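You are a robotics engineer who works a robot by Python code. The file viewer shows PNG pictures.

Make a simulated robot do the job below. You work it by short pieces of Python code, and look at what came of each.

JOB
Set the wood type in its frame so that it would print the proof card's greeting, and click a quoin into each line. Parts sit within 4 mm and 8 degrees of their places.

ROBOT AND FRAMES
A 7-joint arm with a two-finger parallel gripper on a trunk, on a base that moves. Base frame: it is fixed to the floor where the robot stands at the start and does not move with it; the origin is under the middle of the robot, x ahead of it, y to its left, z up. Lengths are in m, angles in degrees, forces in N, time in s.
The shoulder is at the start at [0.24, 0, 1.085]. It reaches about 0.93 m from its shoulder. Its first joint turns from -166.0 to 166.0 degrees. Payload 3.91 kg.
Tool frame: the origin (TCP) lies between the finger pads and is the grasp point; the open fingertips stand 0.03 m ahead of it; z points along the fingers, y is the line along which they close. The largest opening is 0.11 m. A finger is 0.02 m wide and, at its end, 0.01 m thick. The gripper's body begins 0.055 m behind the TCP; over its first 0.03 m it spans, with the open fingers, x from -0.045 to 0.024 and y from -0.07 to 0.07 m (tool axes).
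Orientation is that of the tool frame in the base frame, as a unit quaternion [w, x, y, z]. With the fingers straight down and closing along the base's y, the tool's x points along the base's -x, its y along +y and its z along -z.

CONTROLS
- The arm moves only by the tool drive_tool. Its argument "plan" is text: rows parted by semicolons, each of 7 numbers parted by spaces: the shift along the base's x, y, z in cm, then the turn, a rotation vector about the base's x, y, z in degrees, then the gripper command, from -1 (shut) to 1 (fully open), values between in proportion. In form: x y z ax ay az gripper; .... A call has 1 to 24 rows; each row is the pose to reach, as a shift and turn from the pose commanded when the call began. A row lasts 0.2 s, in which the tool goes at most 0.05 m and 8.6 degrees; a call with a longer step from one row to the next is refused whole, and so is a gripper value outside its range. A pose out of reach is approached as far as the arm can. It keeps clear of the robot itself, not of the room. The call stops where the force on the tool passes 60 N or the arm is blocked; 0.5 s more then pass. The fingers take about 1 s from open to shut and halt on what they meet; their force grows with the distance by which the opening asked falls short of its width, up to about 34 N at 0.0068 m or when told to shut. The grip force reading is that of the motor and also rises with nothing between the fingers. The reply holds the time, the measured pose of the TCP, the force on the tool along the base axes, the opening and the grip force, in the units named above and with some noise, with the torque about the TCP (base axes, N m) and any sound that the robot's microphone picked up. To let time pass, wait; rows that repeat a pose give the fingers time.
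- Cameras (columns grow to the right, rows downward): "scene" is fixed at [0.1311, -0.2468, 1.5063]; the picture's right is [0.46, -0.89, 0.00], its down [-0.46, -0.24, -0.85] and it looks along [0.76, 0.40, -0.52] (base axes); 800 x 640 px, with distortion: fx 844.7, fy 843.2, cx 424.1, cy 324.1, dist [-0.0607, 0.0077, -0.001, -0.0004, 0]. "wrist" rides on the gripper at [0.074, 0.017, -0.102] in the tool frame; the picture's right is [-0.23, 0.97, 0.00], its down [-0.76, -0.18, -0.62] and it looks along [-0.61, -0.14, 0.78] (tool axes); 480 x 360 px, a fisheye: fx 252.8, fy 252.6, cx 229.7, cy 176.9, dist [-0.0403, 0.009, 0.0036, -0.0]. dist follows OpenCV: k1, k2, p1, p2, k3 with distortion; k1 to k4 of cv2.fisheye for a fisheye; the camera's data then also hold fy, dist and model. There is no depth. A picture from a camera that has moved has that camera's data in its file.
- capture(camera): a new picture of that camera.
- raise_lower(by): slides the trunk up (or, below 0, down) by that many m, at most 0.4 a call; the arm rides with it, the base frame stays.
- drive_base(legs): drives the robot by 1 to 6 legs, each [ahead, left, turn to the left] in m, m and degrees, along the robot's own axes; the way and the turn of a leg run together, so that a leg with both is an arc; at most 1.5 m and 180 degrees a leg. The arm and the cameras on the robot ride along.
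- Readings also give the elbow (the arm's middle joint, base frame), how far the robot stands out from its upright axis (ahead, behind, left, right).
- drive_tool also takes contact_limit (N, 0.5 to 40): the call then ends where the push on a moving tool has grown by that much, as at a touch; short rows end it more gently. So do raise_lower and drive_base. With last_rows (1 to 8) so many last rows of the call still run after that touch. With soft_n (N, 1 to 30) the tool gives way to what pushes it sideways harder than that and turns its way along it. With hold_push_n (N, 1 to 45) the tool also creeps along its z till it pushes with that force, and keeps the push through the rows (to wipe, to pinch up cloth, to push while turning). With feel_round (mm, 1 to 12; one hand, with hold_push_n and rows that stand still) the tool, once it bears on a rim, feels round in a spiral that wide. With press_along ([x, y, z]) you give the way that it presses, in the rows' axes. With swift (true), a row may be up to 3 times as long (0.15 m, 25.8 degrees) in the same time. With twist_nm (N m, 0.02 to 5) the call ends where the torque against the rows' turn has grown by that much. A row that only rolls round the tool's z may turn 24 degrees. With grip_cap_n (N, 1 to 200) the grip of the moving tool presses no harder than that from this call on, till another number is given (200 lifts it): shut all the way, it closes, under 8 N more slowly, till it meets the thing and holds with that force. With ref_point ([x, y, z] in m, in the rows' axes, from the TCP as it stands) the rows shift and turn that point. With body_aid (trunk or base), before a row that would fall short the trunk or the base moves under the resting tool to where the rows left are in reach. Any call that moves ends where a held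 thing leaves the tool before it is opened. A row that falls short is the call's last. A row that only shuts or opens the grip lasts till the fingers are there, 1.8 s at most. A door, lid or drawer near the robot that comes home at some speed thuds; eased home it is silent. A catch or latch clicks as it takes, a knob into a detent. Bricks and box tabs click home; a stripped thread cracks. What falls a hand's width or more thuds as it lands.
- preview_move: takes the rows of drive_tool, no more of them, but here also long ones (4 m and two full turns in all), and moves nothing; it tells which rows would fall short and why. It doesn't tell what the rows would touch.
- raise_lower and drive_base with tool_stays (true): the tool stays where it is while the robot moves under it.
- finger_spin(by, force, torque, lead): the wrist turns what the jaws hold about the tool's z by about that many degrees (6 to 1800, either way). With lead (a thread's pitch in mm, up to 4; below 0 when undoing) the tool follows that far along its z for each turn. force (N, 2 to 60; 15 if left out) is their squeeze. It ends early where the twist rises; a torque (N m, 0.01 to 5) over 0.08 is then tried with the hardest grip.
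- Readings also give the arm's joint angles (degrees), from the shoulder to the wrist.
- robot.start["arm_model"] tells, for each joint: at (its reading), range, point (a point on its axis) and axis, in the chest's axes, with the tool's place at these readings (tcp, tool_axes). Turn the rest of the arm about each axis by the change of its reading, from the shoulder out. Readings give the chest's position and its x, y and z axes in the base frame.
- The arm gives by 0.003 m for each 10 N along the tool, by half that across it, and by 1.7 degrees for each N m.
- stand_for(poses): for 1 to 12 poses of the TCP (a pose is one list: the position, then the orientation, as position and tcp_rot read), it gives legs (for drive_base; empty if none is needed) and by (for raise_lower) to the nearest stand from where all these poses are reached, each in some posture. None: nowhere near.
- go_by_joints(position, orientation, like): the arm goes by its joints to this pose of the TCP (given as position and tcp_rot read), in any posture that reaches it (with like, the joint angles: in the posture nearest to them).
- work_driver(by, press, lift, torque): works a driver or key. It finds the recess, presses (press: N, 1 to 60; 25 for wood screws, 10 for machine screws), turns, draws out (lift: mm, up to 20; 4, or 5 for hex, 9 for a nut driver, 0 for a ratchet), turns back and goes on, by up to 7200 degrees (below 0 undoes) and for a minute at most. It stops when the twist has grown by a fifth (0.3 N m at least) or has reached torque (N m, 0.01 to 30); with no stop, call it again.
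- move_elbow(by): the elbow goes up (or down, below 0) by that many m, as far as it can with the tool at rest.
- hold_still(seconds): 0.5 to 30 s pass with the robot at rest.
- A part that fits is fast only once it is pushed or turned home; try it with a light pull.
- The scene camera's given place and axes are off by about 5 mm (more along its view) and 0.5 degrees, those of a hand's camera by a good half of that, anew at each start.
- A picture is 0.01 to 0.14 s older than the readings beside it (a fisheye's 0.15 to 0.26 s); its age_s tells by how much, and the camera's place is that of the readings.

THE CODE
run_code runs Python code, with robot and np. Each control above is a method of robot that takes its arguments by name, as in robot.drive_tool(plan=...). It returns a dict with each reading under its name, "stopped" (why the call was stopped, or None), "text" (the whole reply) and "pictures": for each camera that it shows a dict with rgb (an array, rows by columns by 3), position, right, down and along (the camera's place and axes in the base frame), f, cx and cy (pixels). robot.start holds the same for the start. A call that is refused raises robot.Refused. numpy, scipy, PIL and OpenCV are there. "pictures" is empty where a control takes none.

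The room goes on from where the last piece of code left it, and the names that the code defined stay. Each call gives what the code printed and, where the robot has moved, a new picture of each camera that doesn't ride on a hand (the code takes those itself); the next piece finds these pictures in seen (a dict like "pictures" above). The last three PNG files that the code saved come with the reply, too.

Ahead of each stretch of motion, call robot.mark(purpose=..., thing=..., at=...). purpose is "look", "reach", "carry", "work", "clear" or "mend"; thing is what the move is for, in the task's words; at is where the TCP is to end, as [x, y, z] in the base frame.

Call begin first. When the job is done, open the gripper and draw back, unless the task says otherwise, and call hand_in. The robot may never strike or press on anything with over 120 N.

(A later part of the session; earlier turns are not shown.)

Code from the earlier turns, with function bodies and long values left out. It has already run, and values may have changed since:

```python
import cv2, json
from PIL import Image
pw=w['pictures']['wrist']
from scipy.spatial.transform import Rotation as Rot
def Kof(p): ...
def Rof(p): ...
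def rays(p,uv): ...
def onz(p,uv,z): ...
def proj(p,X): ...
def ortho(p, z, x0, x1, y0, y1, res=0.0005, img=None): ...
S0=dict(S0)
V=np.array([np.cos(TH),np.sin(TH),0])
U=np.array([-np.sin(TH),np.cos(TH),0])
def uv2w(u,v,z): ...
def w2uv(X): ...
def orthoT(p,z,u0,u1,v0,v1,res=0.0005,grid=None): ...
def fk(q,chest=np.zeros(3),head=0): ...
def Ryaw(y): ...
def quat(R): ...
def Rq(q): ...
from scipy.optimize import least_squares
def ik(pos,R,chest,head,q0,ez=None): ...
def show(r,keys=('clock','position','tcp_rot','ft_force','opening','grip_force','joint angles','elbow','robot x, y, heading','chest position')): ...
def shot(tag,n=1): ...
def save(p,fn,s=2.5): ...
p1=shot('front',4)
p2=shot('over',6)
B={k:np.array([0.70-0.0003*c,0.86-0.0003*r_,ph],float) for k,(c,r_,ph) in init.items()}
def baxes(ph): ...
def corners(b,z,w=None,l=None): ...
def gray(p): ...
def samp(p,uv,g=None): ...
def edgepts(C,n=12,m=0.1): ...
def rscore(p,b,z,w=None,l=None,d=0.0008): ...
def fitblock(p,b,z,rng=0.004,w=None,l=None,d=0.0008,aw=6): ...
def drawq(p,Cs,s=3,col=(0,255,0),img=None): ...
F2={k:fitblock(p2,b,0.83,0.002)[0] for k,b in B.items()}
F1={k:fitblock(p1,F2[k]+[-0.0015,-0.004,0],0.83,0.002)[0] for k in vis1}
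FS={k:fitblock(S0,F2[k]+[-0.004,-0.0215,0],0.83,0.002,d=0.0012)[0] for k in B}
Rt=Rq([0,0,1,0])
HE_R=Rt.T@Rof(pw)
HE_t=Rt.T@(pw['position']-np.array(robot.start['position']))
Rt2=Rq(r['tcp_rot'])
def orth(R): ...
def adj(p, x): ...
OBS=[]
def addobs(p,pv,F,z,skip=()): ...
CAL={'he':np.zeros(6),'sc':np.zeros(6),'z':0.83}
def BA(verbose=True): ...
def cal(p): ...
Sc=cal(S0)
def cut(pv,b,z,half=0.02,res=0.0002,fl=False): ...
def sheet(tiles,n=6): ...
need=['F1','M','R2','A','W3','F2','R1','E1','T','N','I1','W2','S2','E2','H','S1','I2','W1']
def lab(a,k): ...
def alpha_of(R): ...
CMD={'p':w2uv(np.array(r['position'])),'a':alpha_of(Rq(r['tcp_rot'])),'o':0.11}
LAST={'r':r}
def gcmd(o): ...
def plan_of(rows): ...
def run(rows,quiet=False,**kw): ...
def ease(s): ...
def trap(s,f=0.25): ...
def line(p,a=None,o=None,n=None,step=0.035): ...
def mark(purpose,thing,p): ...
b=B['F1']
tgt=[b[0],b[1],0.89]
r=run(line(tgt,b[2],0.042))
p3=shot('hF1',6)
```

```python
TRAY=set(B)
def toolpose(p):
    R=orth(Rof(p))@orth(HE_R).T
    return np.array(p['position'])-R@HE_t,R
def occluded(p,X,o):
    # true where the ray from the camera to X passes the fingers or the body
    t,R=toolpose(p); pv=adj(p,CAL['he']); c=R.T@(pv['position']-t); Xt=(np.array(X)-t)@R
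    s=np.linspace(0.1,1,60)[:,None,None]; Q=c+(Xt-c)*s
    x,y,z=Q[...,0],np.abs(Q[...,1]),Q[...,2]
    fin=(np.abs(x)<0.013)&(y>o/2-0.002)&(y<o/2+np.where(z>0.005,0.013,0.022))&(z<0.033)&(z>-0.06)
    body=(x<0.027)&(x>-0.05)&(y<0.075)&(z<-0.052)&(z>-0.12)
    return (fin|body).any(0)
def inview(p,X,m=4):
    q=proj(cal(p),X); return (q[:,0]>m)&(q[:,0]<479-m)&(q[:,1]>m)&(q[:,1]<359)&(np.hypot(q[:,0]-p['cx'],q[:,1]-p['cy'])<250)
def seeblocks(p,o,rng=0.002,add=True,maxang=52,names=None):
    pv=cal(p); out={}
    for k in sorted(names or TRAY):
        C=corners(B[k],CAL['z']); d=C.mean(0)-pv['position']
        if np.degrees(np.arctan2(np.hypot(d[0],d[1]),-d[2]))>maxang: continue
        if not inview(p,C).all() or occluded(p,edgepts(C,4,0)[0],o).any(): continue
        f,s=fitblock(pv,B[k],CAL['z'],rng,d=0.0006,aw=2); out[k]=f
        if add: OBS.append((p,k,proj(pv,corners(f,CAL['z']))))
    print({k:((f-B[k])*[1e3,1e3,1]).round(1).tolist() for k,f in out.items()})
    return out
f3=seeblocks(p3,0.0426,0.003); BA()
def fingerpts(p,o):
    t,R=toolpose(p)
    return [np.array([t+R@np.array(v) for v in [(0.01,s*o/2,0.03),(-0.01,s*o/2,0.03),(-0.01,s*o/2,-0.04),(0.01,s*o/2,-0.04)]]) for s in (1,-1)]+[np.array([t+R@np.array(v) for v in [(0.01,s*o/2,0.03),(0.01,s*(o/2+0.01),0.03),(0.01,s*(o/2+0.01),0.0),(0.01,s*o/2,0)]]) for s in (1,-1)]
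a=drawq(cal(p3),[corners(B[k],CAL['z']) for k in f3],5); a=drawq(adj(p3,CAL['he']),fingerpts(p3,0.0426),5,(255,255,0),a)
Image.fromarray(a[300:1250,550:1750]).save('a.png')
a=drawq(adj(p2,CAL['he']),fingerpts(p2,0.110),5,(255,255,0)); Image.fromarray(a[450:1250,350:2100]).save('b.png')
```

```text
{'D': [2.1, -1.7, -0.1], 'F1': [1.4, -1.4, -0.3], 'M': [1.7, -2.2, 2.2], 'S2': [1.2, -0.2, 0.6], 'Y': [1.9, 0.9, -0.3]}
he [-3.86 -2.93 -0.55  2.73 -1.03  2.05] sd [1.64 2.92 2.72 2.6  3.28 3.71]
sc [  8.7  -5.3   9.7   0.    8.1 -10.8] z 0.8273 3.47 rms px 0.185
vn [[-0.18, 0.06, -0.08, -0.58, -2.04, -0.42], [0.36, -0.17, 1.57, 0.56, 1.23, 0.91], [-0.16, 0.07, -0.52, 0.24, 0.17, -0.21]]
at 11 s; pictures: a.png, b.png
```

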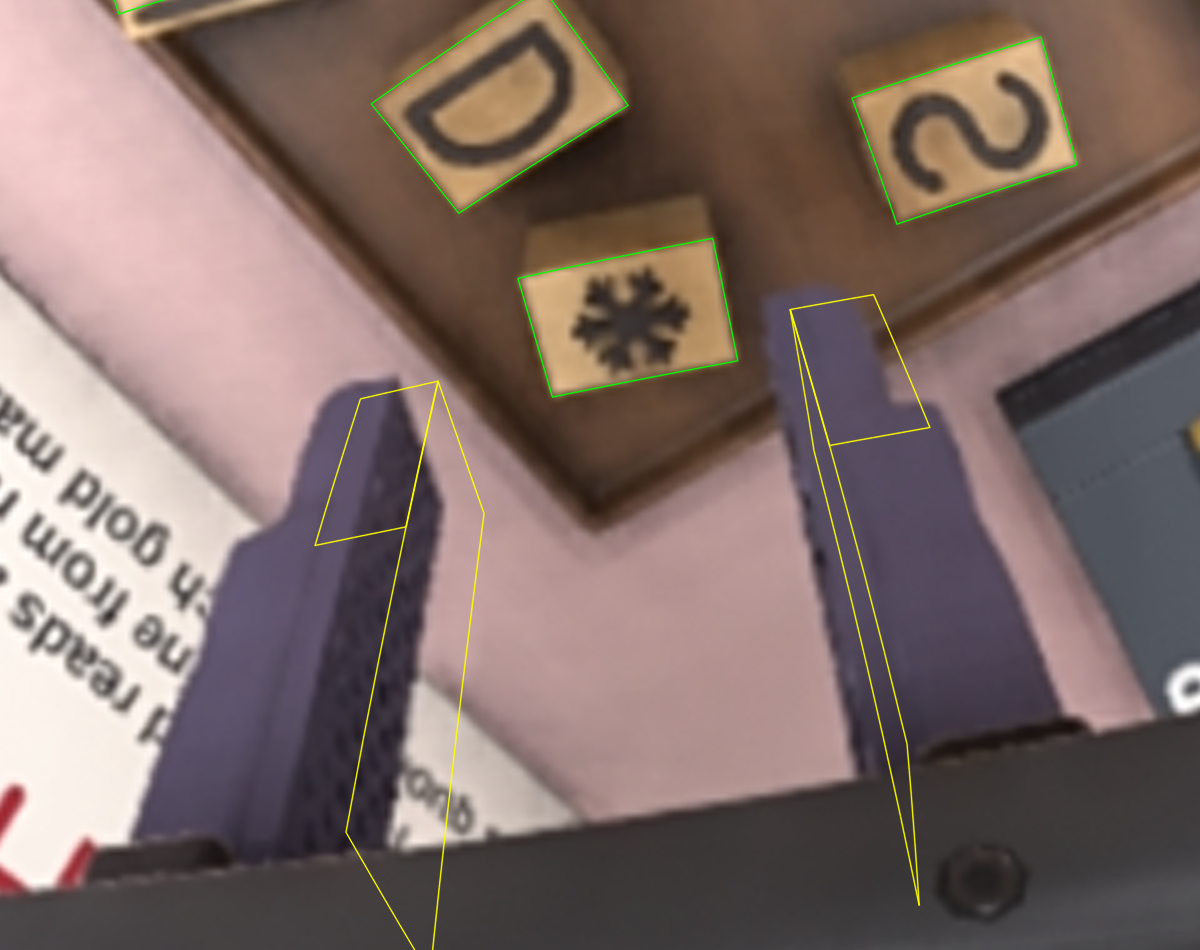

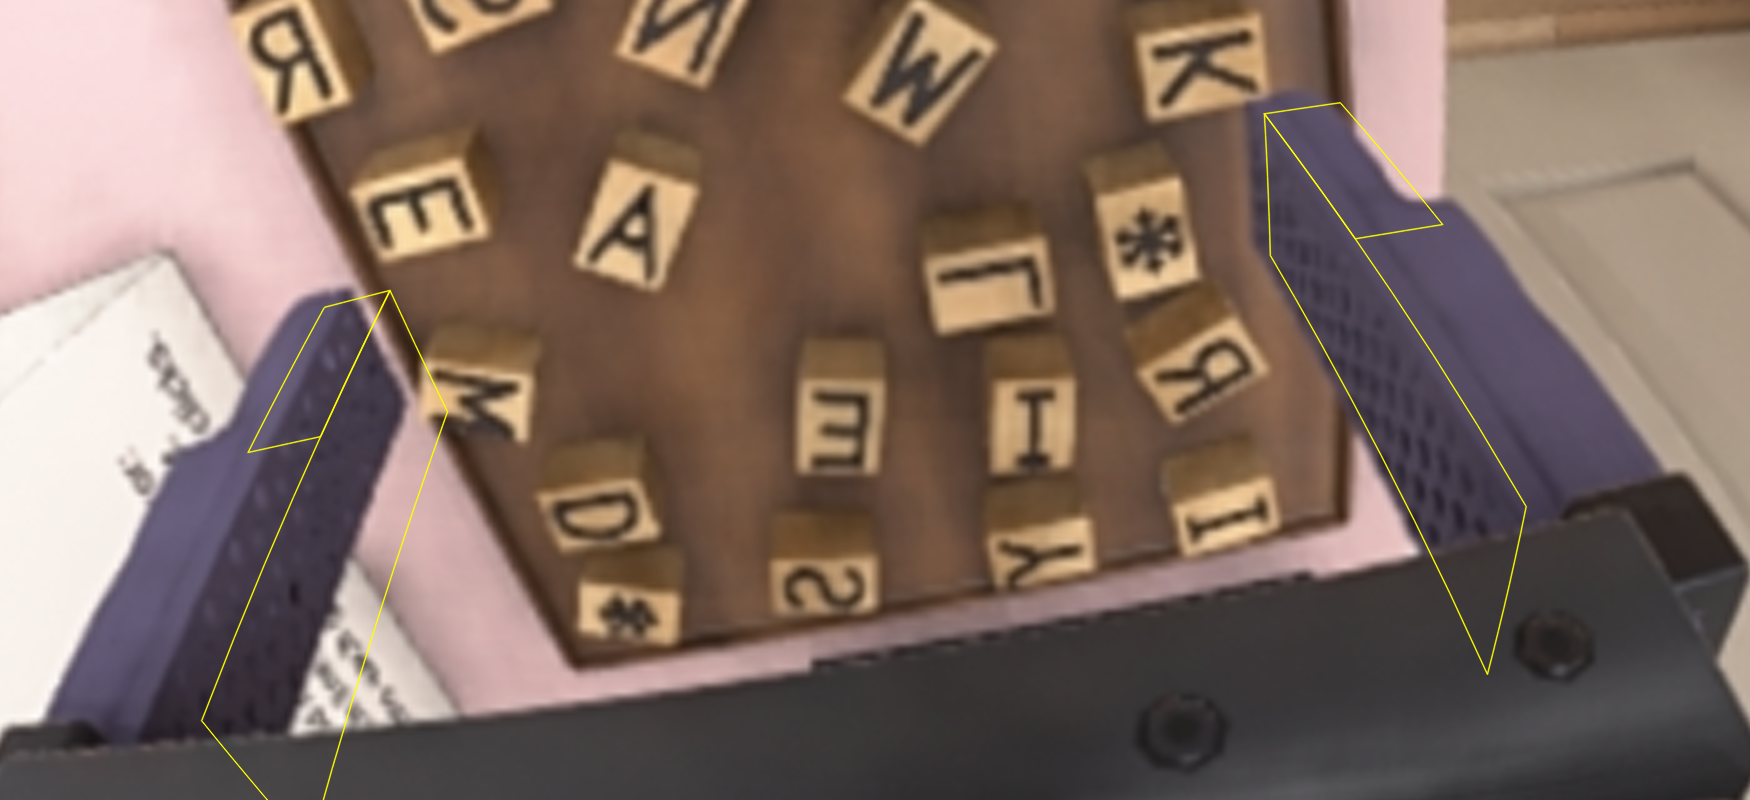

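```python
def c5(x,y,ox,oy): return [(x+ox+0.5)/5-0.5,(y+oy+0.5)/5-0.5]
FING=[(0.0426,-1,1,c5(398,377,550,300)),(0.0426,-1,-1,c5(443,503,550,300)),(0.0426,1,1,c5(765,298,550,300)),
      (0.110,-1,1,c5(350,290,350,450)),(0.110,-1,-1,c5(406,402,350,450)),(0.110,1,1,c5(1246,103,350,450)),(0.110,1,-1,c5(1254,238,350,450))]
HE_R=orth((orth(HE_R)+orth(Rt2.T@Rof(p2)))/2); HE_t=np.array([0.0736,0.0172,-0.1030])
# the readings' own tool pose against the camera data
for p_,r_ in ((pw,robot.start),(p3,LAST['r'])):
    R_=Rq(r_['tcp_rot']); print((R_.T@(p_['position']-np.array(r_['position']))).round(4))
HE_t=np.array([0.074,0.017,-0.102])
camT=dict(p3,position=HE_t,right=HE_R[:,0],down=HE_R[:,1],along=HE_R[:,2])
def fres(he,d):
    X=np.array([(sx*(0.01+d[1]),sy*(o/2+d[0]),0.03) for o,sy,sx,_ in FING])
    return (proj(adj(camT,he),X)-np.array([f[3] for f in FING])).ravel()
s=least_squares(lambda x:np.r_[fres(x[:6]*1e-3,x[6:]*1e-3)/0.6,x[:3]/3,x[3:6]/5,x[6:]/1.0],np.zeros(8))
print(s.x.round(2),np.sqrt(np.diag(np.linalg.inv(s.jac.T@s.jac))).round(2),fres(s.x[:6]*1e-3,s.x[6:]*1e-3).round(2))
def BA(verbose=True):
    names=sorted({o[1] for o in OBS}); views=[]
    for o in OBS:
        if o[0]['tag']!='scene' and not any(o[0] is v for v in views): views.append(o[0])
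    nb=len(names); nv=len(views)
    vi={id(v):i for i,v in enumerate(views)}; ni={k:i for i,k in enumerate(names)}
    grp={}
    for o in OBS: grp.setdefault(id(o[0]),[]).append(o)
    vs=np.array([[.0007]*3+[.002]*3]*nv)
    for i,v in enumerate(views):
        if v['tag']=='front': vs[i]=[.003]*3+[.004]*3
    def unpack(x): return x[:6]*1e-3,x[6:12]*1e-3,x[12]*1e-3,x[15:15+3*nb].reshape(nb,3)*[1e-3,1e-3,1],x[15+3*nb:].reshape(nv,6)*1e-3
    def res(x):
        he,sc,z,bl,vn=unpack(x); out=[]; Cs=[corners(b,z) for b in bl]
        for g in grp.values():
            p=g[0][0]
            pv=adj(p,sc) if p['tag']=='scene' else adj(p,he+vn[vi[id(p)]])
            out.append((proj(pv,np.vstack([Cs[ni[o[1]]] for o in g]))-np.vstack([o[2] for o in g])).ravel()/0.5)
        out+= [fres(he,x[13:15]*1e-3)/0.6,x[13:15],he/np.array([.003]*3+[.005]*3),sc/np.array([.005,.005,.012]+[.009]*3),(vn/vs).ravel()]
        return np.concatenate(out)
    x0=np.r_[CAL['he']*1e3,CAL['sc']*1e3,CAL['z']*1e3,0,0,np.ravel([B[k]*[1e3,1e3,1] for k in names]),np.ravel([v.get('vn',np.zeros(6))*1e3 for v in views])]
    s=least_squares(res,x0,loss='soft_l1',f_scale=2,max_nfev=15)
    he,sc,z,bl,vn=unpack(s.x); CAL.update(he=he,sc=sc,z=z)
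    for k,b in zip(names,bl): B[k]=b
    for v,n in zip(views,vn): v['vn']=n
    if verbose:
        sd=np.sqrt(np.diag(np.linalg.inv(s.jac.T@s.jac)))
        print('he',(he*1e3).round(2),'sd',sd[:6].round(2),'d',s.x[13:15].round(2)); print('sc',(sc*1e3).round(1),'z',round(z,4),sd[12].round(2),'rms px',(np.sqrt(np.mean(s.fun**2))*0.5).round(3))
        print('vn',(vn[-5:]*1e3).round(1).tolist())
BA(); print(B['F1'],CMD)
def intool(p,X):
    # a world point in tool axes, by way of the camera
    pv=cal(p); c=(np.array(X)-pv['position'])@orth(Rof(pv)); ct=adj(camT,CAL['he']); return c@orth(Rof(ct)).T+ct['position']
print(intool(p3,uv2w(*B['F1'][:2],CAL['z'])))
```

```text
[ 0.0734  0.0176 -0.1034]
[ 0.0734  0.0166 -0.1027]
[ 0.88 -1.24  1.74  0.76  0.34  2.63  0.64 -0.67] [0.75 0.75 1.15 4.79 4.52 2.79 0.33 0.18] [-0.17 -0.01  0.04 -0.1  -0.01  0.4   0.06 -0.38  0.08  0.09  0.09 -0.11
 -0.07  0.06]
he [ 0.9  -1.08  1.75  1.86  0.04  2.95] sd [0.47 0.47 1.14 2.8  2.79 2.34] d [ 0.64 -0.68]
sc [  3.6  -5.2  11.2   0.7   8.  -10. ] z 0.8272 1.35 rms px 0.165
vn [[-2.5, 1.4, 1.0, -1.9, -3.7, -1.2], [-0.1, 0.1, 1.5, -0.3, -0.3, 0.8], [-0.1, -0.3, -1.7, 1.2, 0.7, -0.3]]
[  0.62582096   0.80684543 -21.50787339] {'p': array([0.62006001, 0.80833831, 0.89      ]), 'a': np.float64(-21.240783603495377), 'o': 0.042}
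[-0.00612095  0.00337828  0.06364854]
at 11 s; pictures: none, as the robot has not moved
```

```python
print(w2uv(toolpose(p3)[0]), np.degrees(w2uv(toolpose(p3)[1][:,2])), alpha_of(toolpose(p3)[1]))
def caltool(p):
    pv=cal(p); ct=adj(camT,CAL['he']); R=orth(Rof(pv))@orth(Rof(ct)).T
    return pv['position']-R@ct['position'],R
GX,GZ=-0.0015,0.020
def graspmove(p,b,z,gx=GX,gy=0,gz=GZ):
    t,R=caltool(p); a_now=alpha_of(R); da=(b[2]-a_now+90)%180-90
    R2=Rot.from_euler('z',da,degrees=True).as_matrix()@R
    t2=uv2w(b[0],b[1],z)-R2@np.array([gx,gy,gz])
    return CMD['p']+w2uv(t2-t),CMD['a']+da
tp,ta=graspmove(p3,B['F1'],CAL['z']); print(tp,ta)
def descend(tp,ta,o,n=5):
    rows=[]
    for s in np.arange(1,n+1)/n:
        h=min(1,s*n/2); q=CMD['p']+(tp-CMD['p'])*np.array([h,h,float(trap(s))])
        rows.append((*q,CMD['a']+(ta-CMD['a'])*h,o))
    return rows
mark('reach','snowflake type',tp)
r=run(descend(tp,ta,0.042),contact_limit=5)
p4=shot('gF1',4); f4=seeblocks(p4,r['opening'],0.002,names=['D','S2','Y','M','E2']); 
f=fitblock(cal(p4),B['F1'],CAL['z'],0.002,d=0.0005)[0]; OBS.append((p4,'F1',proj(cal(p4),corners(f,CAL['z'])))); BA()
print(intool(p4,uv2w(*B['F1'][:2],CAL['z'])))
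Image.fromarray(drawq(cal(p4),[corners(B[k],CAL['z']) for k in list(f4)+['F1']],4)[:1000,300:1700]).save('a.png')
```

```text
[0.62061013 0.80873168 0.8898726 ] [ -0.41436529  -0.10242632 -57.29418959] -21.325948622619855
[0.62524298 0.80674229 0.84631265] -21.459387310607216
t13.4 uvz [0.6262 0.8056 0.8463] a -21.2 err [ 1.  -1.1 -0. ] tilt [-0.48  0.18] F [ 0.4 -0.2  0.5] open 0.0426 grip 0.0 J [23, 92, -98, 90, 92, -83, -1] el [0.31 0.63 1.1 ] ["joints allow a turn about the tool's z of: [170.0, -170.0]"]
{'D': [0.2, 0.9, -0.5], 'M': [0.5, 0.8, -0.4], 'S2': [-0.4, 1.6, -0.7], 'Y': [-0.2, 2.2, 0.2]}
he [ 0.87 -1.    1.6   2.23  0.09  3.51] sd [0.43 0.45 1.14 2.63 2.54 2.28] d [ 0.69 -0.67]
sc [ 3.3 -5.1 13.   0.8  8.6 -9.5] z 0.8271 1.17 rms px 0.174
vn [[-3.0, 1.5, 1.6, -2.1, -4.0, -1.1], [-0.3, 0.2, 2.2, -0.5, -0.9, 0.8], [-0.4, -0.4, -0.8, 1.1, 0.0, -0.3], [0.4, -0.1, -0.7, 0.4, 1.1, 0.2]]
[ 0.00023568 -0.00047296  0.02112125]
at 13 s; pictures: scene, a.png
```

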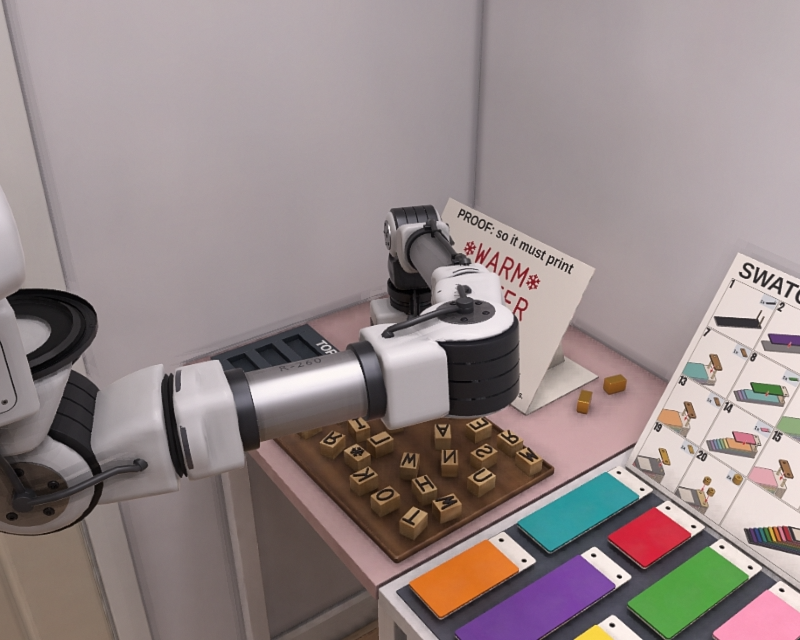

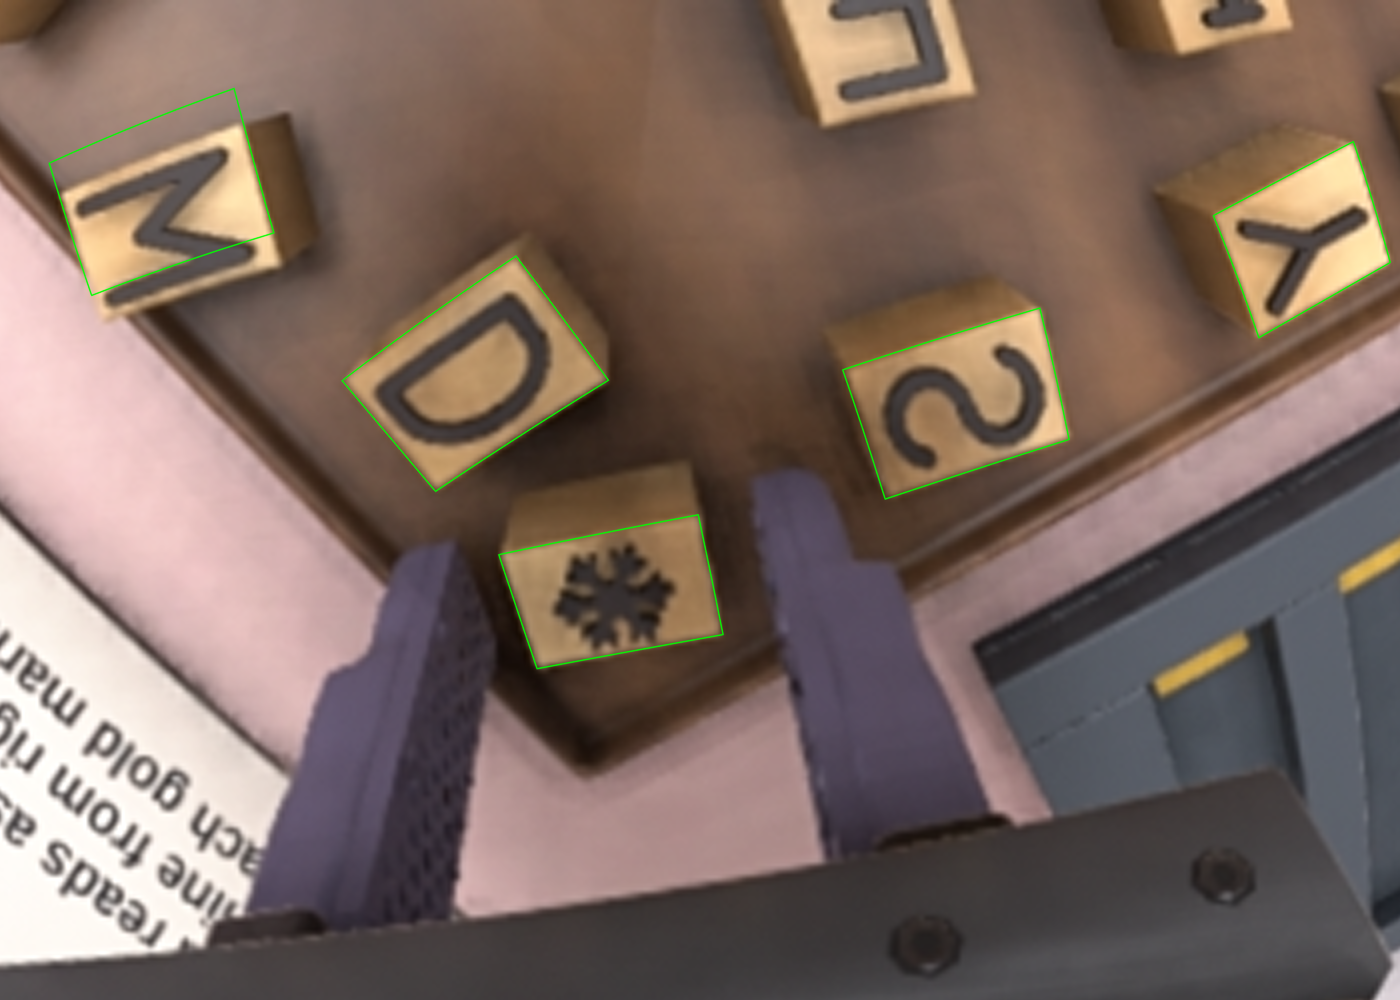

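```python
print('cam-data tool',w2uv(toolpose(p4)[0]).round(4),'cal tool',w2uv(caltool(p4)[0]).round(4),'cmd',CMD['p'].round(4))
print('cam-data tool',w2uv(toolpose(p3)[0]).round(4),'cal tool',w2uv(caltool(p3)[0]).round(4))
OBS[:]=[o for o in OBS if o[1]!='M']
up,lf=baxes(B['M'][2]); B['M'][:2]+=w2uv(-lf*0.0045)[:2]
for p_ in (p3,p4):
    f=fitblock(cal(p_),B['M'],CAL['z'],0.001,d=0.0005,aw=2)[0]; print(f); OBS.append((p_,'M',proj(cal(p_),corners(f,CAL['z']))))
BA()
zf=CAL['z']-0.013
Image.fromarray(np.hstack([orthoT(cal(v),zf,0.66,0.88,0.59,0.79,0.0003,0.02) for v in (S0,p3)])).save('a.png')
Image.fromarray(drawq(cal(p4),[corners(B[k],CAL['z']) for k in list(f4)+['F1']],3)[:750,200:1300]).save('b.png')
```

```text
cam-data tool [0.6264 0.8076 0.8477] cal tool [0.6263 0.8068 0.8482] cmd [0.6252 0.8067 0.8463]
cam-data tool [0.6206 0.8087 0.8899] cal tool [0.6196 0.8085 0.8902]
[  0.54657574   0.82133574 155.21685416]
[  0.54660271   0.82140115 154.68665856]
he [ 0.95 -0.98  1.62  2.4  -0.38  3.24] sd [0.43 0.45 1.14 2.64 2.54 2.28] d [ 0.68 -0.67]
sc [ 3.2 -5.  12.8  0.8  8.8 -9.6] z 0.827 1.17 rms px 0.174
vn [[-3.0, 1.4, 1.7, -2.1, -3.8, -0.9], [-0.3, 0.2, 2.2, -0.5, -0.8, 0.9], [-0.4, -0.4, -0.9, 1.1, -0.0, -0.4], [0.4, -0.1, -0.7, 0.5, 1.0, 0.2]]
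at 13 s; pictures: a.png, b.png
```

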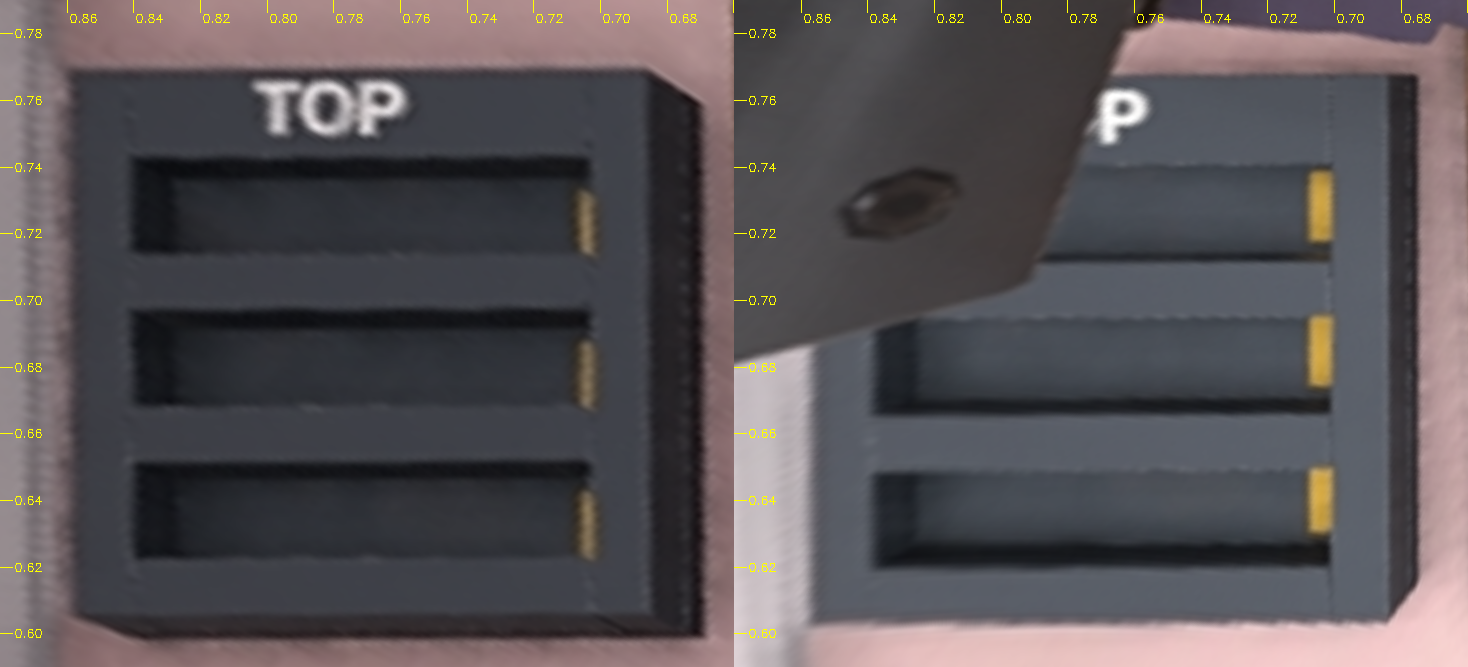

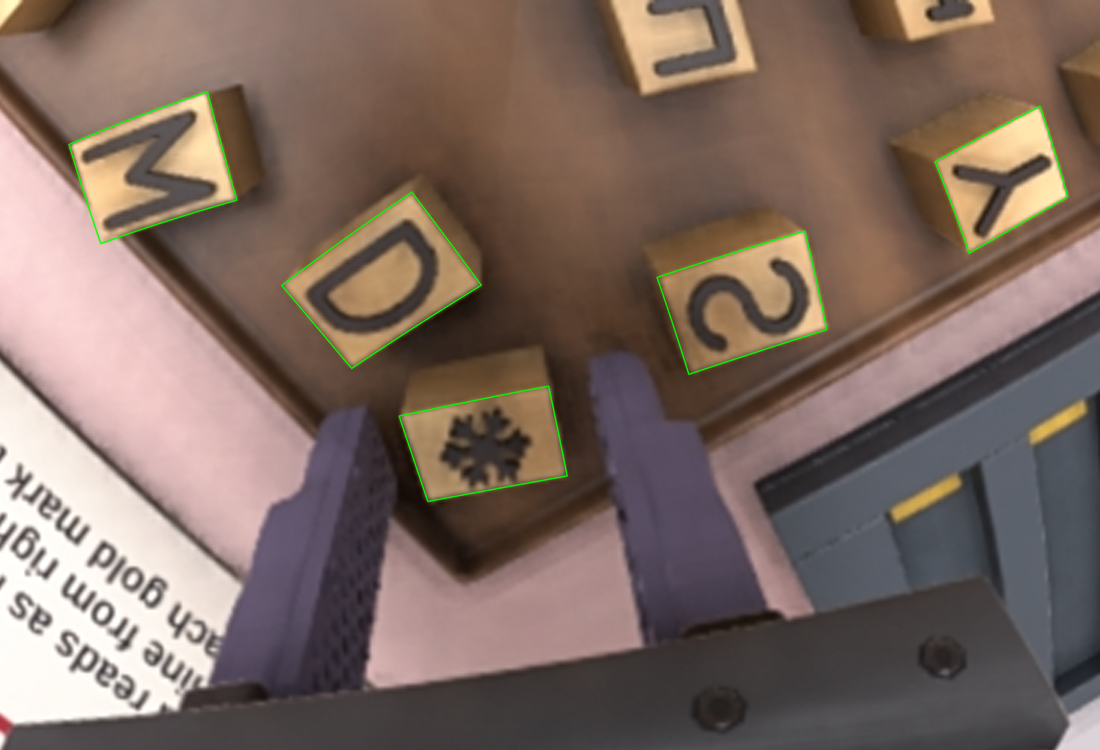

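```python
def prof(pv,P0,P1,dirv,ts,n=30,g=None):
    L=P0+(P1-P0)*np.linspace(0,1,n)[:,None]
    return np.array([samp(pv,proj(pv,L+dirv*t),g).mean() for t in ts])
def peak(ts,pr,sign=0):
    d=np.gradient(pr); d=np.abs(d) if sign==0 else d*sign
    i=int(np.argmax(d)); lo=max(0,i-12); hi=min(len(d),i+13); w_=np.maximum(d[lo:hi]-0.5*d[i],0)
    return float((ts[lo:hi]*w_).sum()/w_.sum()),float(d[i])
Z=np.array([0,0,1.])
ts=np.arange(0.012,0.028,0.0001)
for v_,ks in ((p4,['F1','S2','Y']),(p3,['F1','S2','Y']),(p1,['U','N','K','O']),(S0,['U','N','K','O','A'])):
    pv=cal(v_)
    for k in ks:
        C=corners(B[k],CAL['z']); best=None
        for i in range(4):
            a_,b_=C[i],C[(i+1)%4]; nn=(a_+b_)/2-C.mean(0); nn/=np.linalg.norm(nn); d=pv['position']-(a_+b_)/2; f=nn@d/np.linalg.norm(d)
            if best is None or f>best[0]: best=(f,a_+(b_-a_)*.2,a_+(b_-a_)*.8)
        gg=pv['rgb'][...,1].astype(float)-pv['rgb'][...,2]
        print(v_['tag'],k,np.round(peak(ts,prof(pv,best[1],best[2],-Z,ts)),4),np.round(peak(ts,prof(pv,best[1],best[2],-Z,ts,g=gg),-1),4))
# frame edges seen from two cameras at trial heights
for z in (0.813,0.815,0.817):
    o_=[]
    for v_ in (S0,p3,p4):
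        pv=cal(v_); t=np.arange(-0.004,0.004,0.00005)
        o_.append([round(0.685+peak(t,prof(pv,uv2w(0.685,0.70,z),uv2w(0.685,0.76,z),U,t),1)[0],4), round(0.768+peak(t,prof(pv,uv2w(0.69,0.768,z),uv2w(0.72,0.768,z),V,t),1)[0],4), round(0.605+peak(t,prof(pv,uv2w(0.70,0.605,z),uv2w(0.76,0.605,z),V,t),0)[0],4)])
    print(z,o_)
save(p4['rgb'][60:260,240:480],'a.png',5)
```

```text
gF1 F1 [0.0186 0.9894] [0.0182 0.2924]
gF1 S2 [0.0179 0.2923] [0.0181 0.3368]
gF1 Y [0.0255 0.3941] [0.0175 0.2011]
hF1 F1 [0.0185 0.6864] [0.0185 0.2108]
hF1 S2 [0.0173 0.1762] [0.0179 0.2389]
hF1 Y [0.0174 0.1774] [0.0179 0.221 ]
front U [0.0184 0.2343] [0.0159 0.1239]
front N [0.0185 0.5413] [0.0177 0.2327]
front K [0.027  1.8043] [0.0196 0.1717]
front O [0.0179 0.4445] [0.0188 0.1707]
scene U [0.0183 0.3274] [0.0191 0.1366]
scene N [0.0195 1.2546] [0.0191 0.2814]
scene K [0.0261 1.7768] [0.0186 0.18  ]
scene O [0.0189 1.0328] [0.018  0.1877]
scene A [0.0195 1.6309] [0.0275 0.0668]
0.813 [[0.6871, 0.7704, 0.6065], [0.6844, 0.7681, 0.6021], [0.6852, 0.7681, 0.6055]]
0.815 [[0.6844, 0.7689, 0.6055], [0.683, 0.7681, 0.6039], [0.6834, 0.768, 0.6053]]
0.817 [[0.682, 0.7673, 0.6044], [0.6816, 0.7681, 0.6057], [0.6816, 0.7679, 0.6029]]
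at 13 s; pictures: a.png
```

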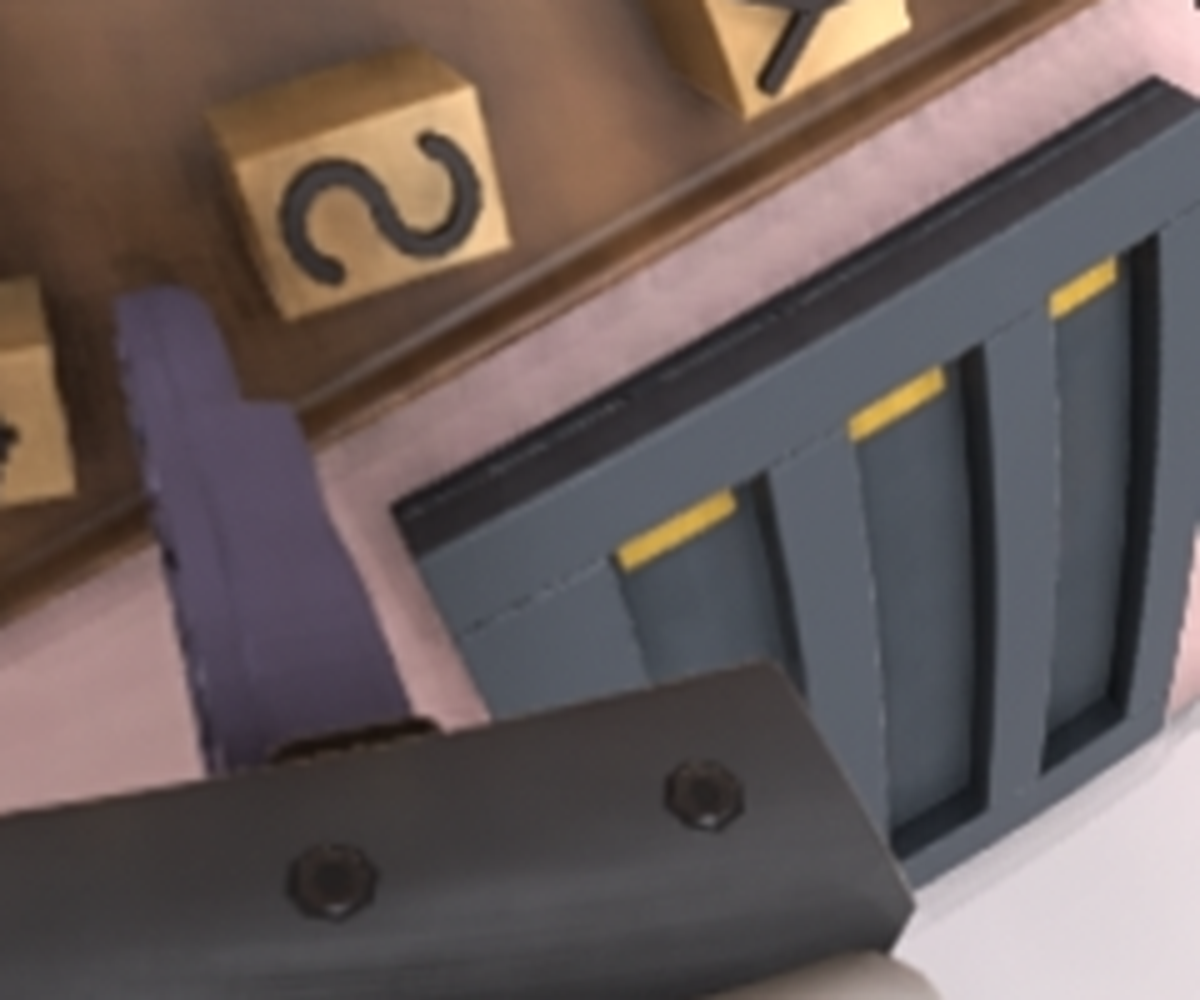

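```python
BH=0.0183; ZF=0.816
LV=[0.726,0.6805,0.635]; UL=0.838
def arc(p1,a1,o,zc,n=None,up=2,down=2,dstep=0.045,astep=8.4,o0=None):
    p0=CMD['p'].copy(); a0=CMD['a']; p1=np.array(p1,float)
    d=np.linalg.norm((p1-p0)[:2])
    m=n or int(max(3,np.ceil(max(d/dstep,abs(a1-a0)/astep)/0.8)))
    rows=[]; N=up+m
    for i in range(1,N+1):
        h=float(trap((i-up)/m,0.2))
        z=p0[2]+(zc-p0[2])*float(ease(i/(up+0.6))) if up else zc
        z+=(p1[2]-zc)*float(ease((i-(N-down))/down)) if down else 0
        q=p0+(p1-p0)*h
        rows.append((q[0],q[1],z,a0+(a1-a0)*h,o0 if (o0 is not None and i<=up) else o))
    return rows
tgt=[0.812,LV[0],0.864]
mark('carry','snowflake type',tgt)
rows=[(*CMD['p'],CMD['a'],0.0)]+arc(tgt,0.0,0.0,0.878)
r=run(rows,grip_cap_n=15)
p5=shot('cF1',6); save(p5,'a.png',3)
Image.fromarray(orthoT(cal(p5),ZF,0.70,0.92,0.59,0.79,0.0002,0.02)).save('b.png')
```

```text
t16.9 uvz [0.8124 0.7249 0.8636] a 0.3 err [ 0.4 -1.1 -0.4] tilt [-0.14  0.45] F [ 0.3 -0.4 -0.4] open 0.0273 grip 12.8 J [-1, 92, -96, 82, 93, -85, -7] el [0.46 0.65 1.1 ] ["joints allow a turn about the tool's z of: [180.0, -160.0]"]
at 17 s; pictures: scene, a.png, b.png
```

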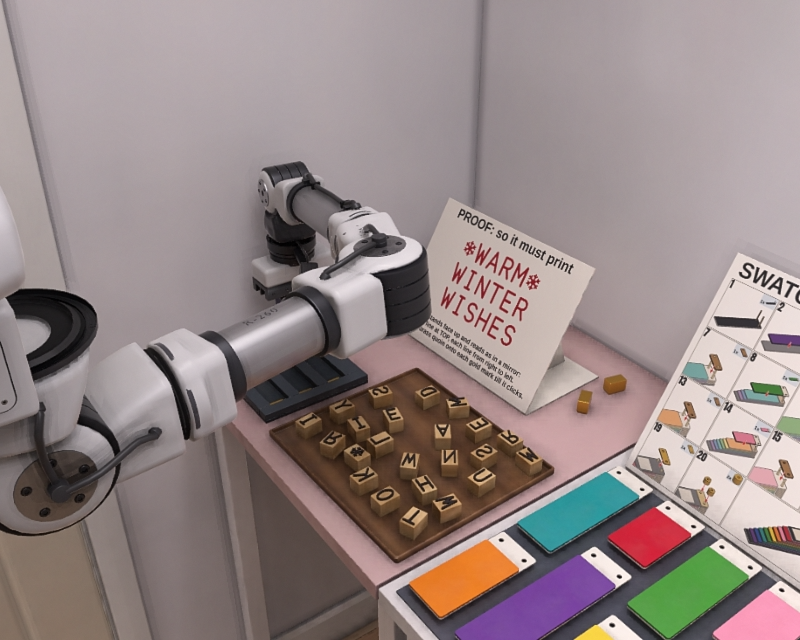

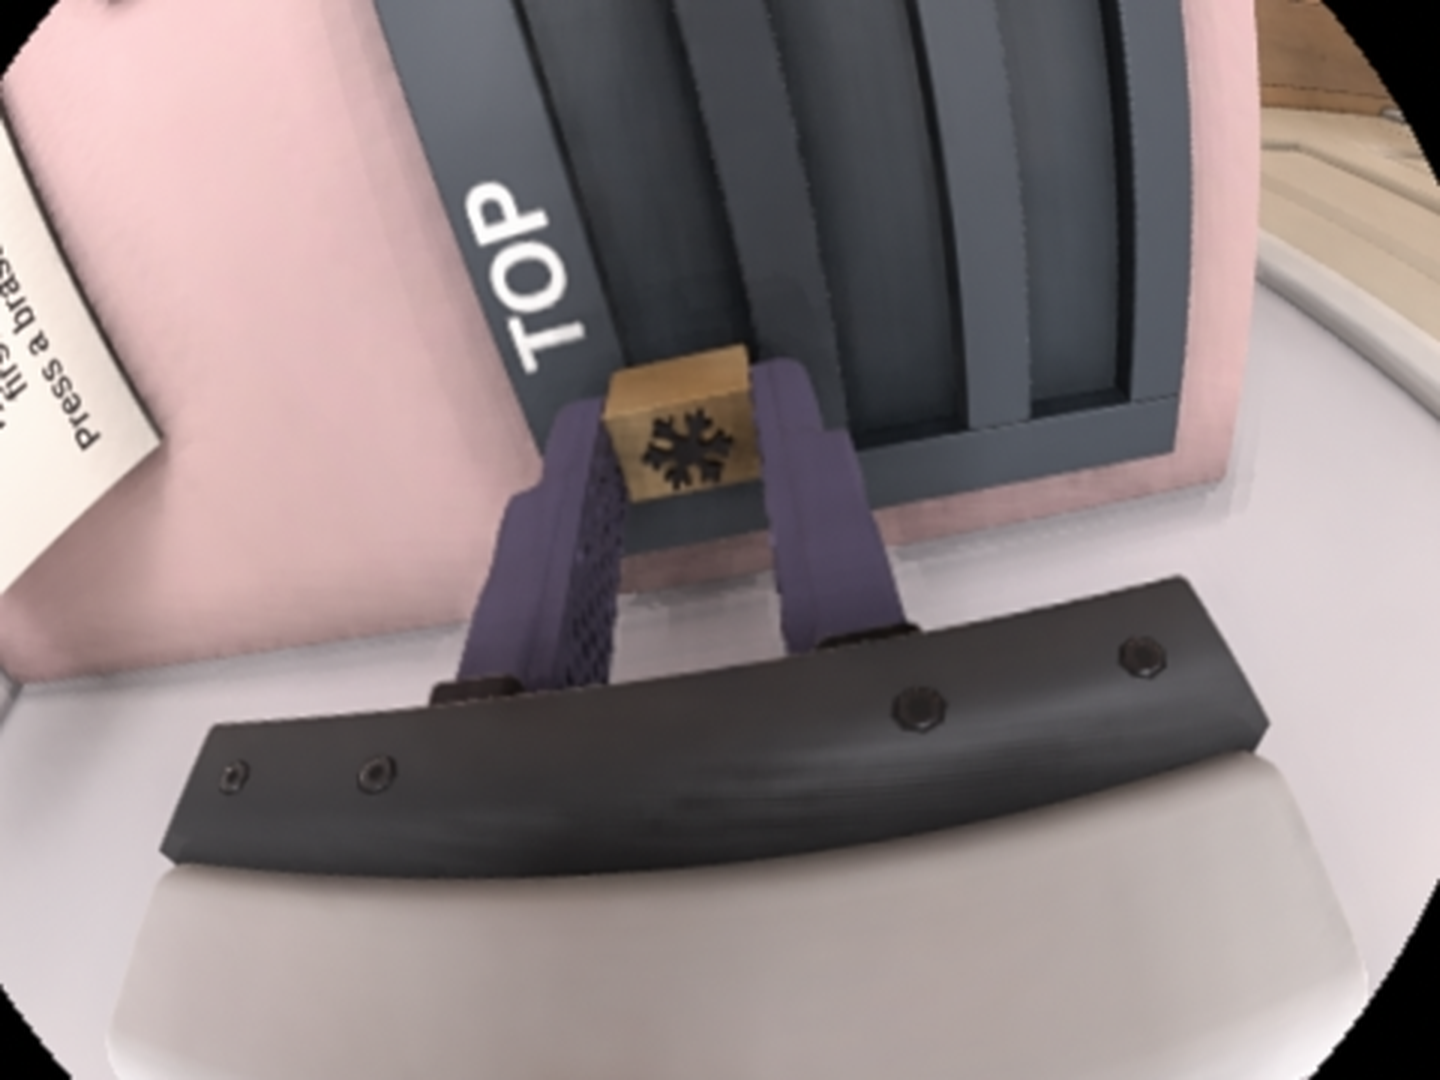

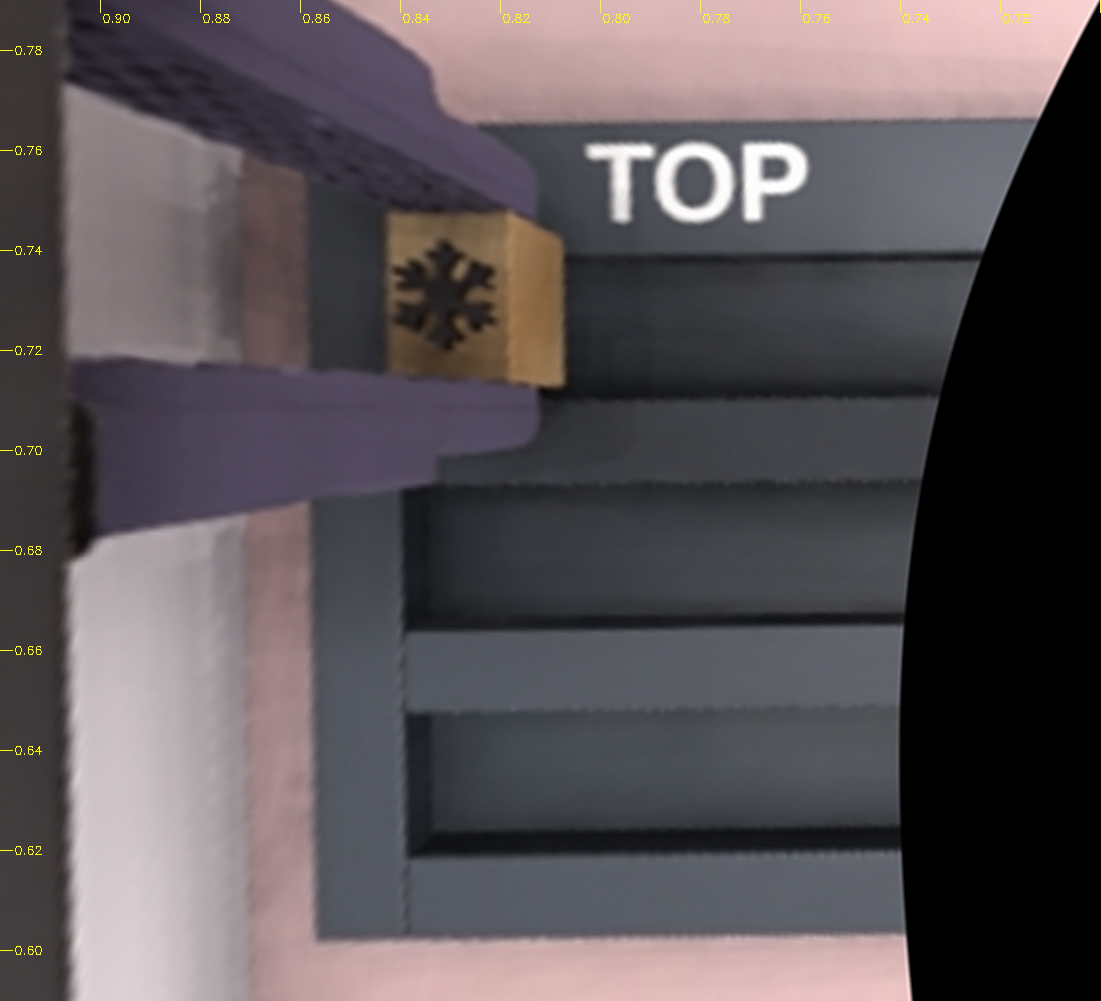

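```python
# frame model: origin = left end of the middle groove, on its centre line
FR=dict(u=0.839,v=0.679,a=0.0,z=ZF,P=0.0455,W=0.029,L=0.138,oL=0.019,oR=0.155,oT=0.087,oB=0.076)
FK_=list(FR)
def faxes(F):
    a=np.radians(F['a']); return np.cos(a)*U-np.sin(a)*V, np.cos(a)*V+np.sin(a)*U
def fpt(F,s,t,h=0):
    eu,ev=faxes(F); return uv2w(F['u'],F['v'],F['z'])+np.multiply.outer(s,eu)+np.multiply.outer(t,ev)+np.multiply.outer(h,Z)
def fedge(F,e):
    # (axis, value, sign of the brightness step along the axis)
    if e[0]=='g': return 1,F['P']*(1-e[1])+e[2]*F['W']/2,e[2]
    return {'gl':(0,0,1),'gr':(0,-F['L'],-1),'oL':(0,F['oL'],1),'oT':(1,F['oT'],1),'oB':(1,-F['oB'],-1),'oR':(0,-F['oR'],1)}[e[1]]
SET=[[],[],[]]   # s of the placed things in each line
def boxhit(c,X,lo,hi):
    d=X-c; d=np.where(np.abs(d)<1e-9,1e-9,d); t0=(lo-c)/d; t1=(hi-c)/d
    return (np.minimum(t0,t1).max(1)<np.minimum(np.maximum(t0,t1).min(1),1.0))
def tof(F,X):
    eu,ev=faxes(F); d=np.array(X)-uv2w(F['u'],F['v'],F['z']); return np.stack([d@eu,d@ev,d[...,2]],-1)
def frameobs(p,o,held=True,rng=0.0016):
    pv=cal(p); F=FR; eu,ev=faxes(F); segs=[]; cf=tof(F,pv['position'])
    for s in np.arange(-0.132,-0.008,0.012):
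        for i in range(3):
            for sg in (1,-1): segs.append((('g',i,sg),s,s+0.012))
    for s in np.arange(-0.15,0.01,0.016):
        if cf[1]<F['oT']: segs.append((('o','oT'),s,s+0.016))
        if cf[1]>-F['oB']: segs.append((('o','oB'),s,s+0.016))
    for t in np.arange(-0.072,0.08,0.012):
        segs.append((('o','oL'),t,t+0.012))
        if cf[0]<-F['oR']-0.03: segs.append((('o','oR'),t,t+0.012))
    for i in range(3):
        for t in (-0.012,0): segs.append((('o','gl'),F['P']*(1-i)+t,F['P']*(1-i)+t+0.012))
        if cf[0]>-F['L']-0.005 and len(SET[i])<6:
            for t in (-0.012,0): segs.append((('o','gr'),F['P']*(1-i)+t,F['P']*(1-i)+t+0.012))
    out=[]; ts=np.arange(-rng,rng+1e-9,0.00005); t_,R_=caltool(p) if p['tag']!='scene' else (None,None)
    for e,a0,a1 in segs:
        ax,val,sg=fedge(F,e); nv=eu if ax==0 else ev
        P0,P1=(fpt(F,val,a0),fpt(F,val,a1)) if ax==0 else (fpt(F,a0,val),fpt(F,a1,val))
        X=np.array([P0-nv*0.002,P0+nv*0.002,P1-nv*0.002,P1+nv*0.002,(P0+P1)/2])
        if p['tag']!='scene':
            if not inview(p,X).all() or occluded(p,X,o).any(): continue
            if held and boxhit(R_.T@(pv['position']-t_),(X-t_)@R_,np.array([-0.015,-0.016,0.016]),np.array([0.013,0.016,0.043])).any(): continue
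        Xf=tof(F,X); hid=False
        for i in range(3):
            if SET[i] and boxhit(cf,Xf,np.array([min(SET[i])-0.011,F['P']*(1-i)-0.0148,-0.01]),np.array([0.0005,F['P']*(1-i)+0.0148,0.012])).any(): hid=True
        if hid: continue
        pr=prof(pv,P0,P1,nv,ts,16); d=np.gradient(pr)*sg; i=int(np.argmax(d))
        if i<4 or i>len(ts)-5 or d[i]<0.25: continue
        t,_=peak(ts,pr,sg); m=(P0+P1)/2
        q=proj(pv,[m+nv*t,m+nv*(t+0.001)]); out.append((e,q[0],np.linalg.norm(q[1]-q[0])*1000))
    return out
def fresid(pv,F,ob):
    X=tof(F,onz(pv,[o[1] for o in ob],F['z'])); E=[fedge(F,o[0]) for o in ob]
    return (X[np.arange(len(ob)),[e[0] for e in E]]-np.array([e[1] for e in E]))*np.array([o[2] for o in ob])
FOBS=[(p3,frameobs(p3,0.0426,False,0.003)),(p4,frameobs(p4,0.0426,False,0.003)),(p5,frameobs(p5,0.028,True,0.0025))]
print([len(o[1]) for o in FOBS])
def fitframe(fixed=('hF1','gF1')):
    n=len(FOBS); sc=np.array([1e-3,1e-3,0.1]+[1e-3]*8); x0=np.array([FR[k] for k in FK_])
    def res(x):
        F=dict(zip(FK_,x0+x[:11]*sc)); out=[]
        for i,(p,ob) in enumerate(FOBS):
            dv=x[11+6*i:17+6*i]*1e-3; tied='vn0' in p or p['tag'] in fixed
            base=p.get('vn',np.zeros(6)) if tied else np.zeros(6)
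            out+=[fresid(adj(p,CAL['he']+base+dv),F,ob)/0.25,dv/(np.array([.0002]*3+[.001]*3) if tied else np.array([.0007]*3+[.002]*3))]
        return np.concatenate(out)
    s=least_squares(res,np.zeros(11+6*n),loss='soft_l1')
    FR.update(dict(zip(FK_,x0+s.x[:11]*sc)))
    for i,(p,ob) in enumerate(FOBS):
        if not('vn0' in p or p['tag'] in fixed): p['vn']=s.x[11+6*i:17+6*i]*1e-3
    print({k:round(float(v),5) for k,v in FR.items()},'rms',np.sqrt(np.mean(s.fun**2)).round(2)); print(s.x[11:].reshape(-1,6).round(2))
fitframe()
FOBS=[(p3,frameobs(p3,0.0426,False)),(p4,frameobs(p4,0.0426,False)),(p5,frameobs(p5,0.028,True))]; fitframe()
rs=fresid(cal(p5),FR,FOBS[2][1]); dd={}
for o_,x_ in zip(FOBS[2][1],rs): dd.setdefault(o_[0],[]).append(round(x_/o_[2]*1e3,2))
print(dd)
def hbox(h,w=0.020,l=0.028,H=None):
    # h: x, y, z of the top face's middle in tool axes, tilt about y (deg)
    H=H or BH; R=Rot.from_euler('y',h[3],degrees=True).as_matrix()
    return np.array([h[:3]+R@np.array([sx*w/2,sy*l/2,sz*H]) for sz in (0,1) for sx,sy in [(1,1),(1,-1),(-1,-1),(-1,1)]])
ct=dict(adj(camT,CAL['he']),rgb=p5['rgb']); ct.pop('g',None)
Cb=hbox(np.array([0.0002,0,0.0211,0]))
Image.fromarray(drawq(ct,[Cb[:4],Cb[[0,1,5,4]]],10)[1000:1850,1750:2850]).save('a.png')
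```

```text
[52, 27, 57]
{'u': 0.83823, 'v': 0.68141, 'a': 0.27193, 'z': 0.81752, 'P': 0.04488, 'W': 0.0286, 'L': 0.16032, 'oL': 0.01812, 'oR': 0.15727, 'oT': 0.08543, 'oB': 0.07567} rms 0.88
[[-0.02 -0.   -0.04 -0.14  0.1  -1.23]
 [ 0.07 -0.   -0.    0.11 -0.37 -0.48]
 [-2.46 -0.12  0.49  1.51 -1.25  7.64]]
{'u': 0.83798, 'v': 0.68159, 'a': 0.25913, 'z': 0.81781, 'P': 0.04478, 'W': 0.02852, 'L': 0.10453, 'oL': 0.01808, 'oR': 0.15725, 'oT': 0.08521, 'oB': 0.07555} rms 0.9
[[-0.03 -0.01 -0.05 -0.05  0.05 -1.18]
 [ 0.08  0.01 -0.    0.02 -0.31 -0.44]
 [-2.59 -0.15  0.57  1.5  -0.94  7.62]]
{('g', 0, 1): [np.float64(0.04), np.float64(0.02), np.float64(0.11), np.float64(0.08), np.float64(0.11)], ('g', 0, -1): [np.float64(-0.03), np.float64(0.18), np.float64(-0.01), np.float64(0.01)], ('g', 1, 1): [np.float64(-0.1), np.float64(-0.1), np.float64(-0.02), np.float64(-0.02), np.float64(-0.08)], ('g', 1, -1): [np.float64(-0.08), np.float64(-0.05), np.float64(-0.07), np.float64(-0.33), np.float64(-0.4), np.float64(-0.36), np.float64(-0.37), np.float64(-0.45)], ('g', 2, 1): [np.float64(0.37), np.float64(0.13), np.float64(0.08), np.float64(0.04), np.float64(0.09), np.float64(0.1), np.float64(0.02)], ('g', 2, -1): [np.float64(0.07), np.float64(0.06), np.float64(0.13), np.float64(0.43), np.float64(0.27), np.float64(-0.12), np.float64(-0.17)], ('o', 'oT'): [np.float64(-0.02), np.float64(-0.0), np.float64(-0.01), np.float64(0.03), np.float64(0.01)], ('o', 'oB'): [np.float64(-0.06), np.float64(0.15), np.float64(0.28), np.float64(-0.03), np.float64(-0.16), np.float64(-0.04)], ('o', 'oL'): [np.float64(0.21), np.float64(-0.05), np.float64(-0.19), np.float64(0.17), np.float64(0.02), np.float64(-0.15)], ('o', 'gl'): [np.float64(0.07), np.float64(-0.07)]}
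at 17 s; pictures: a.png
```

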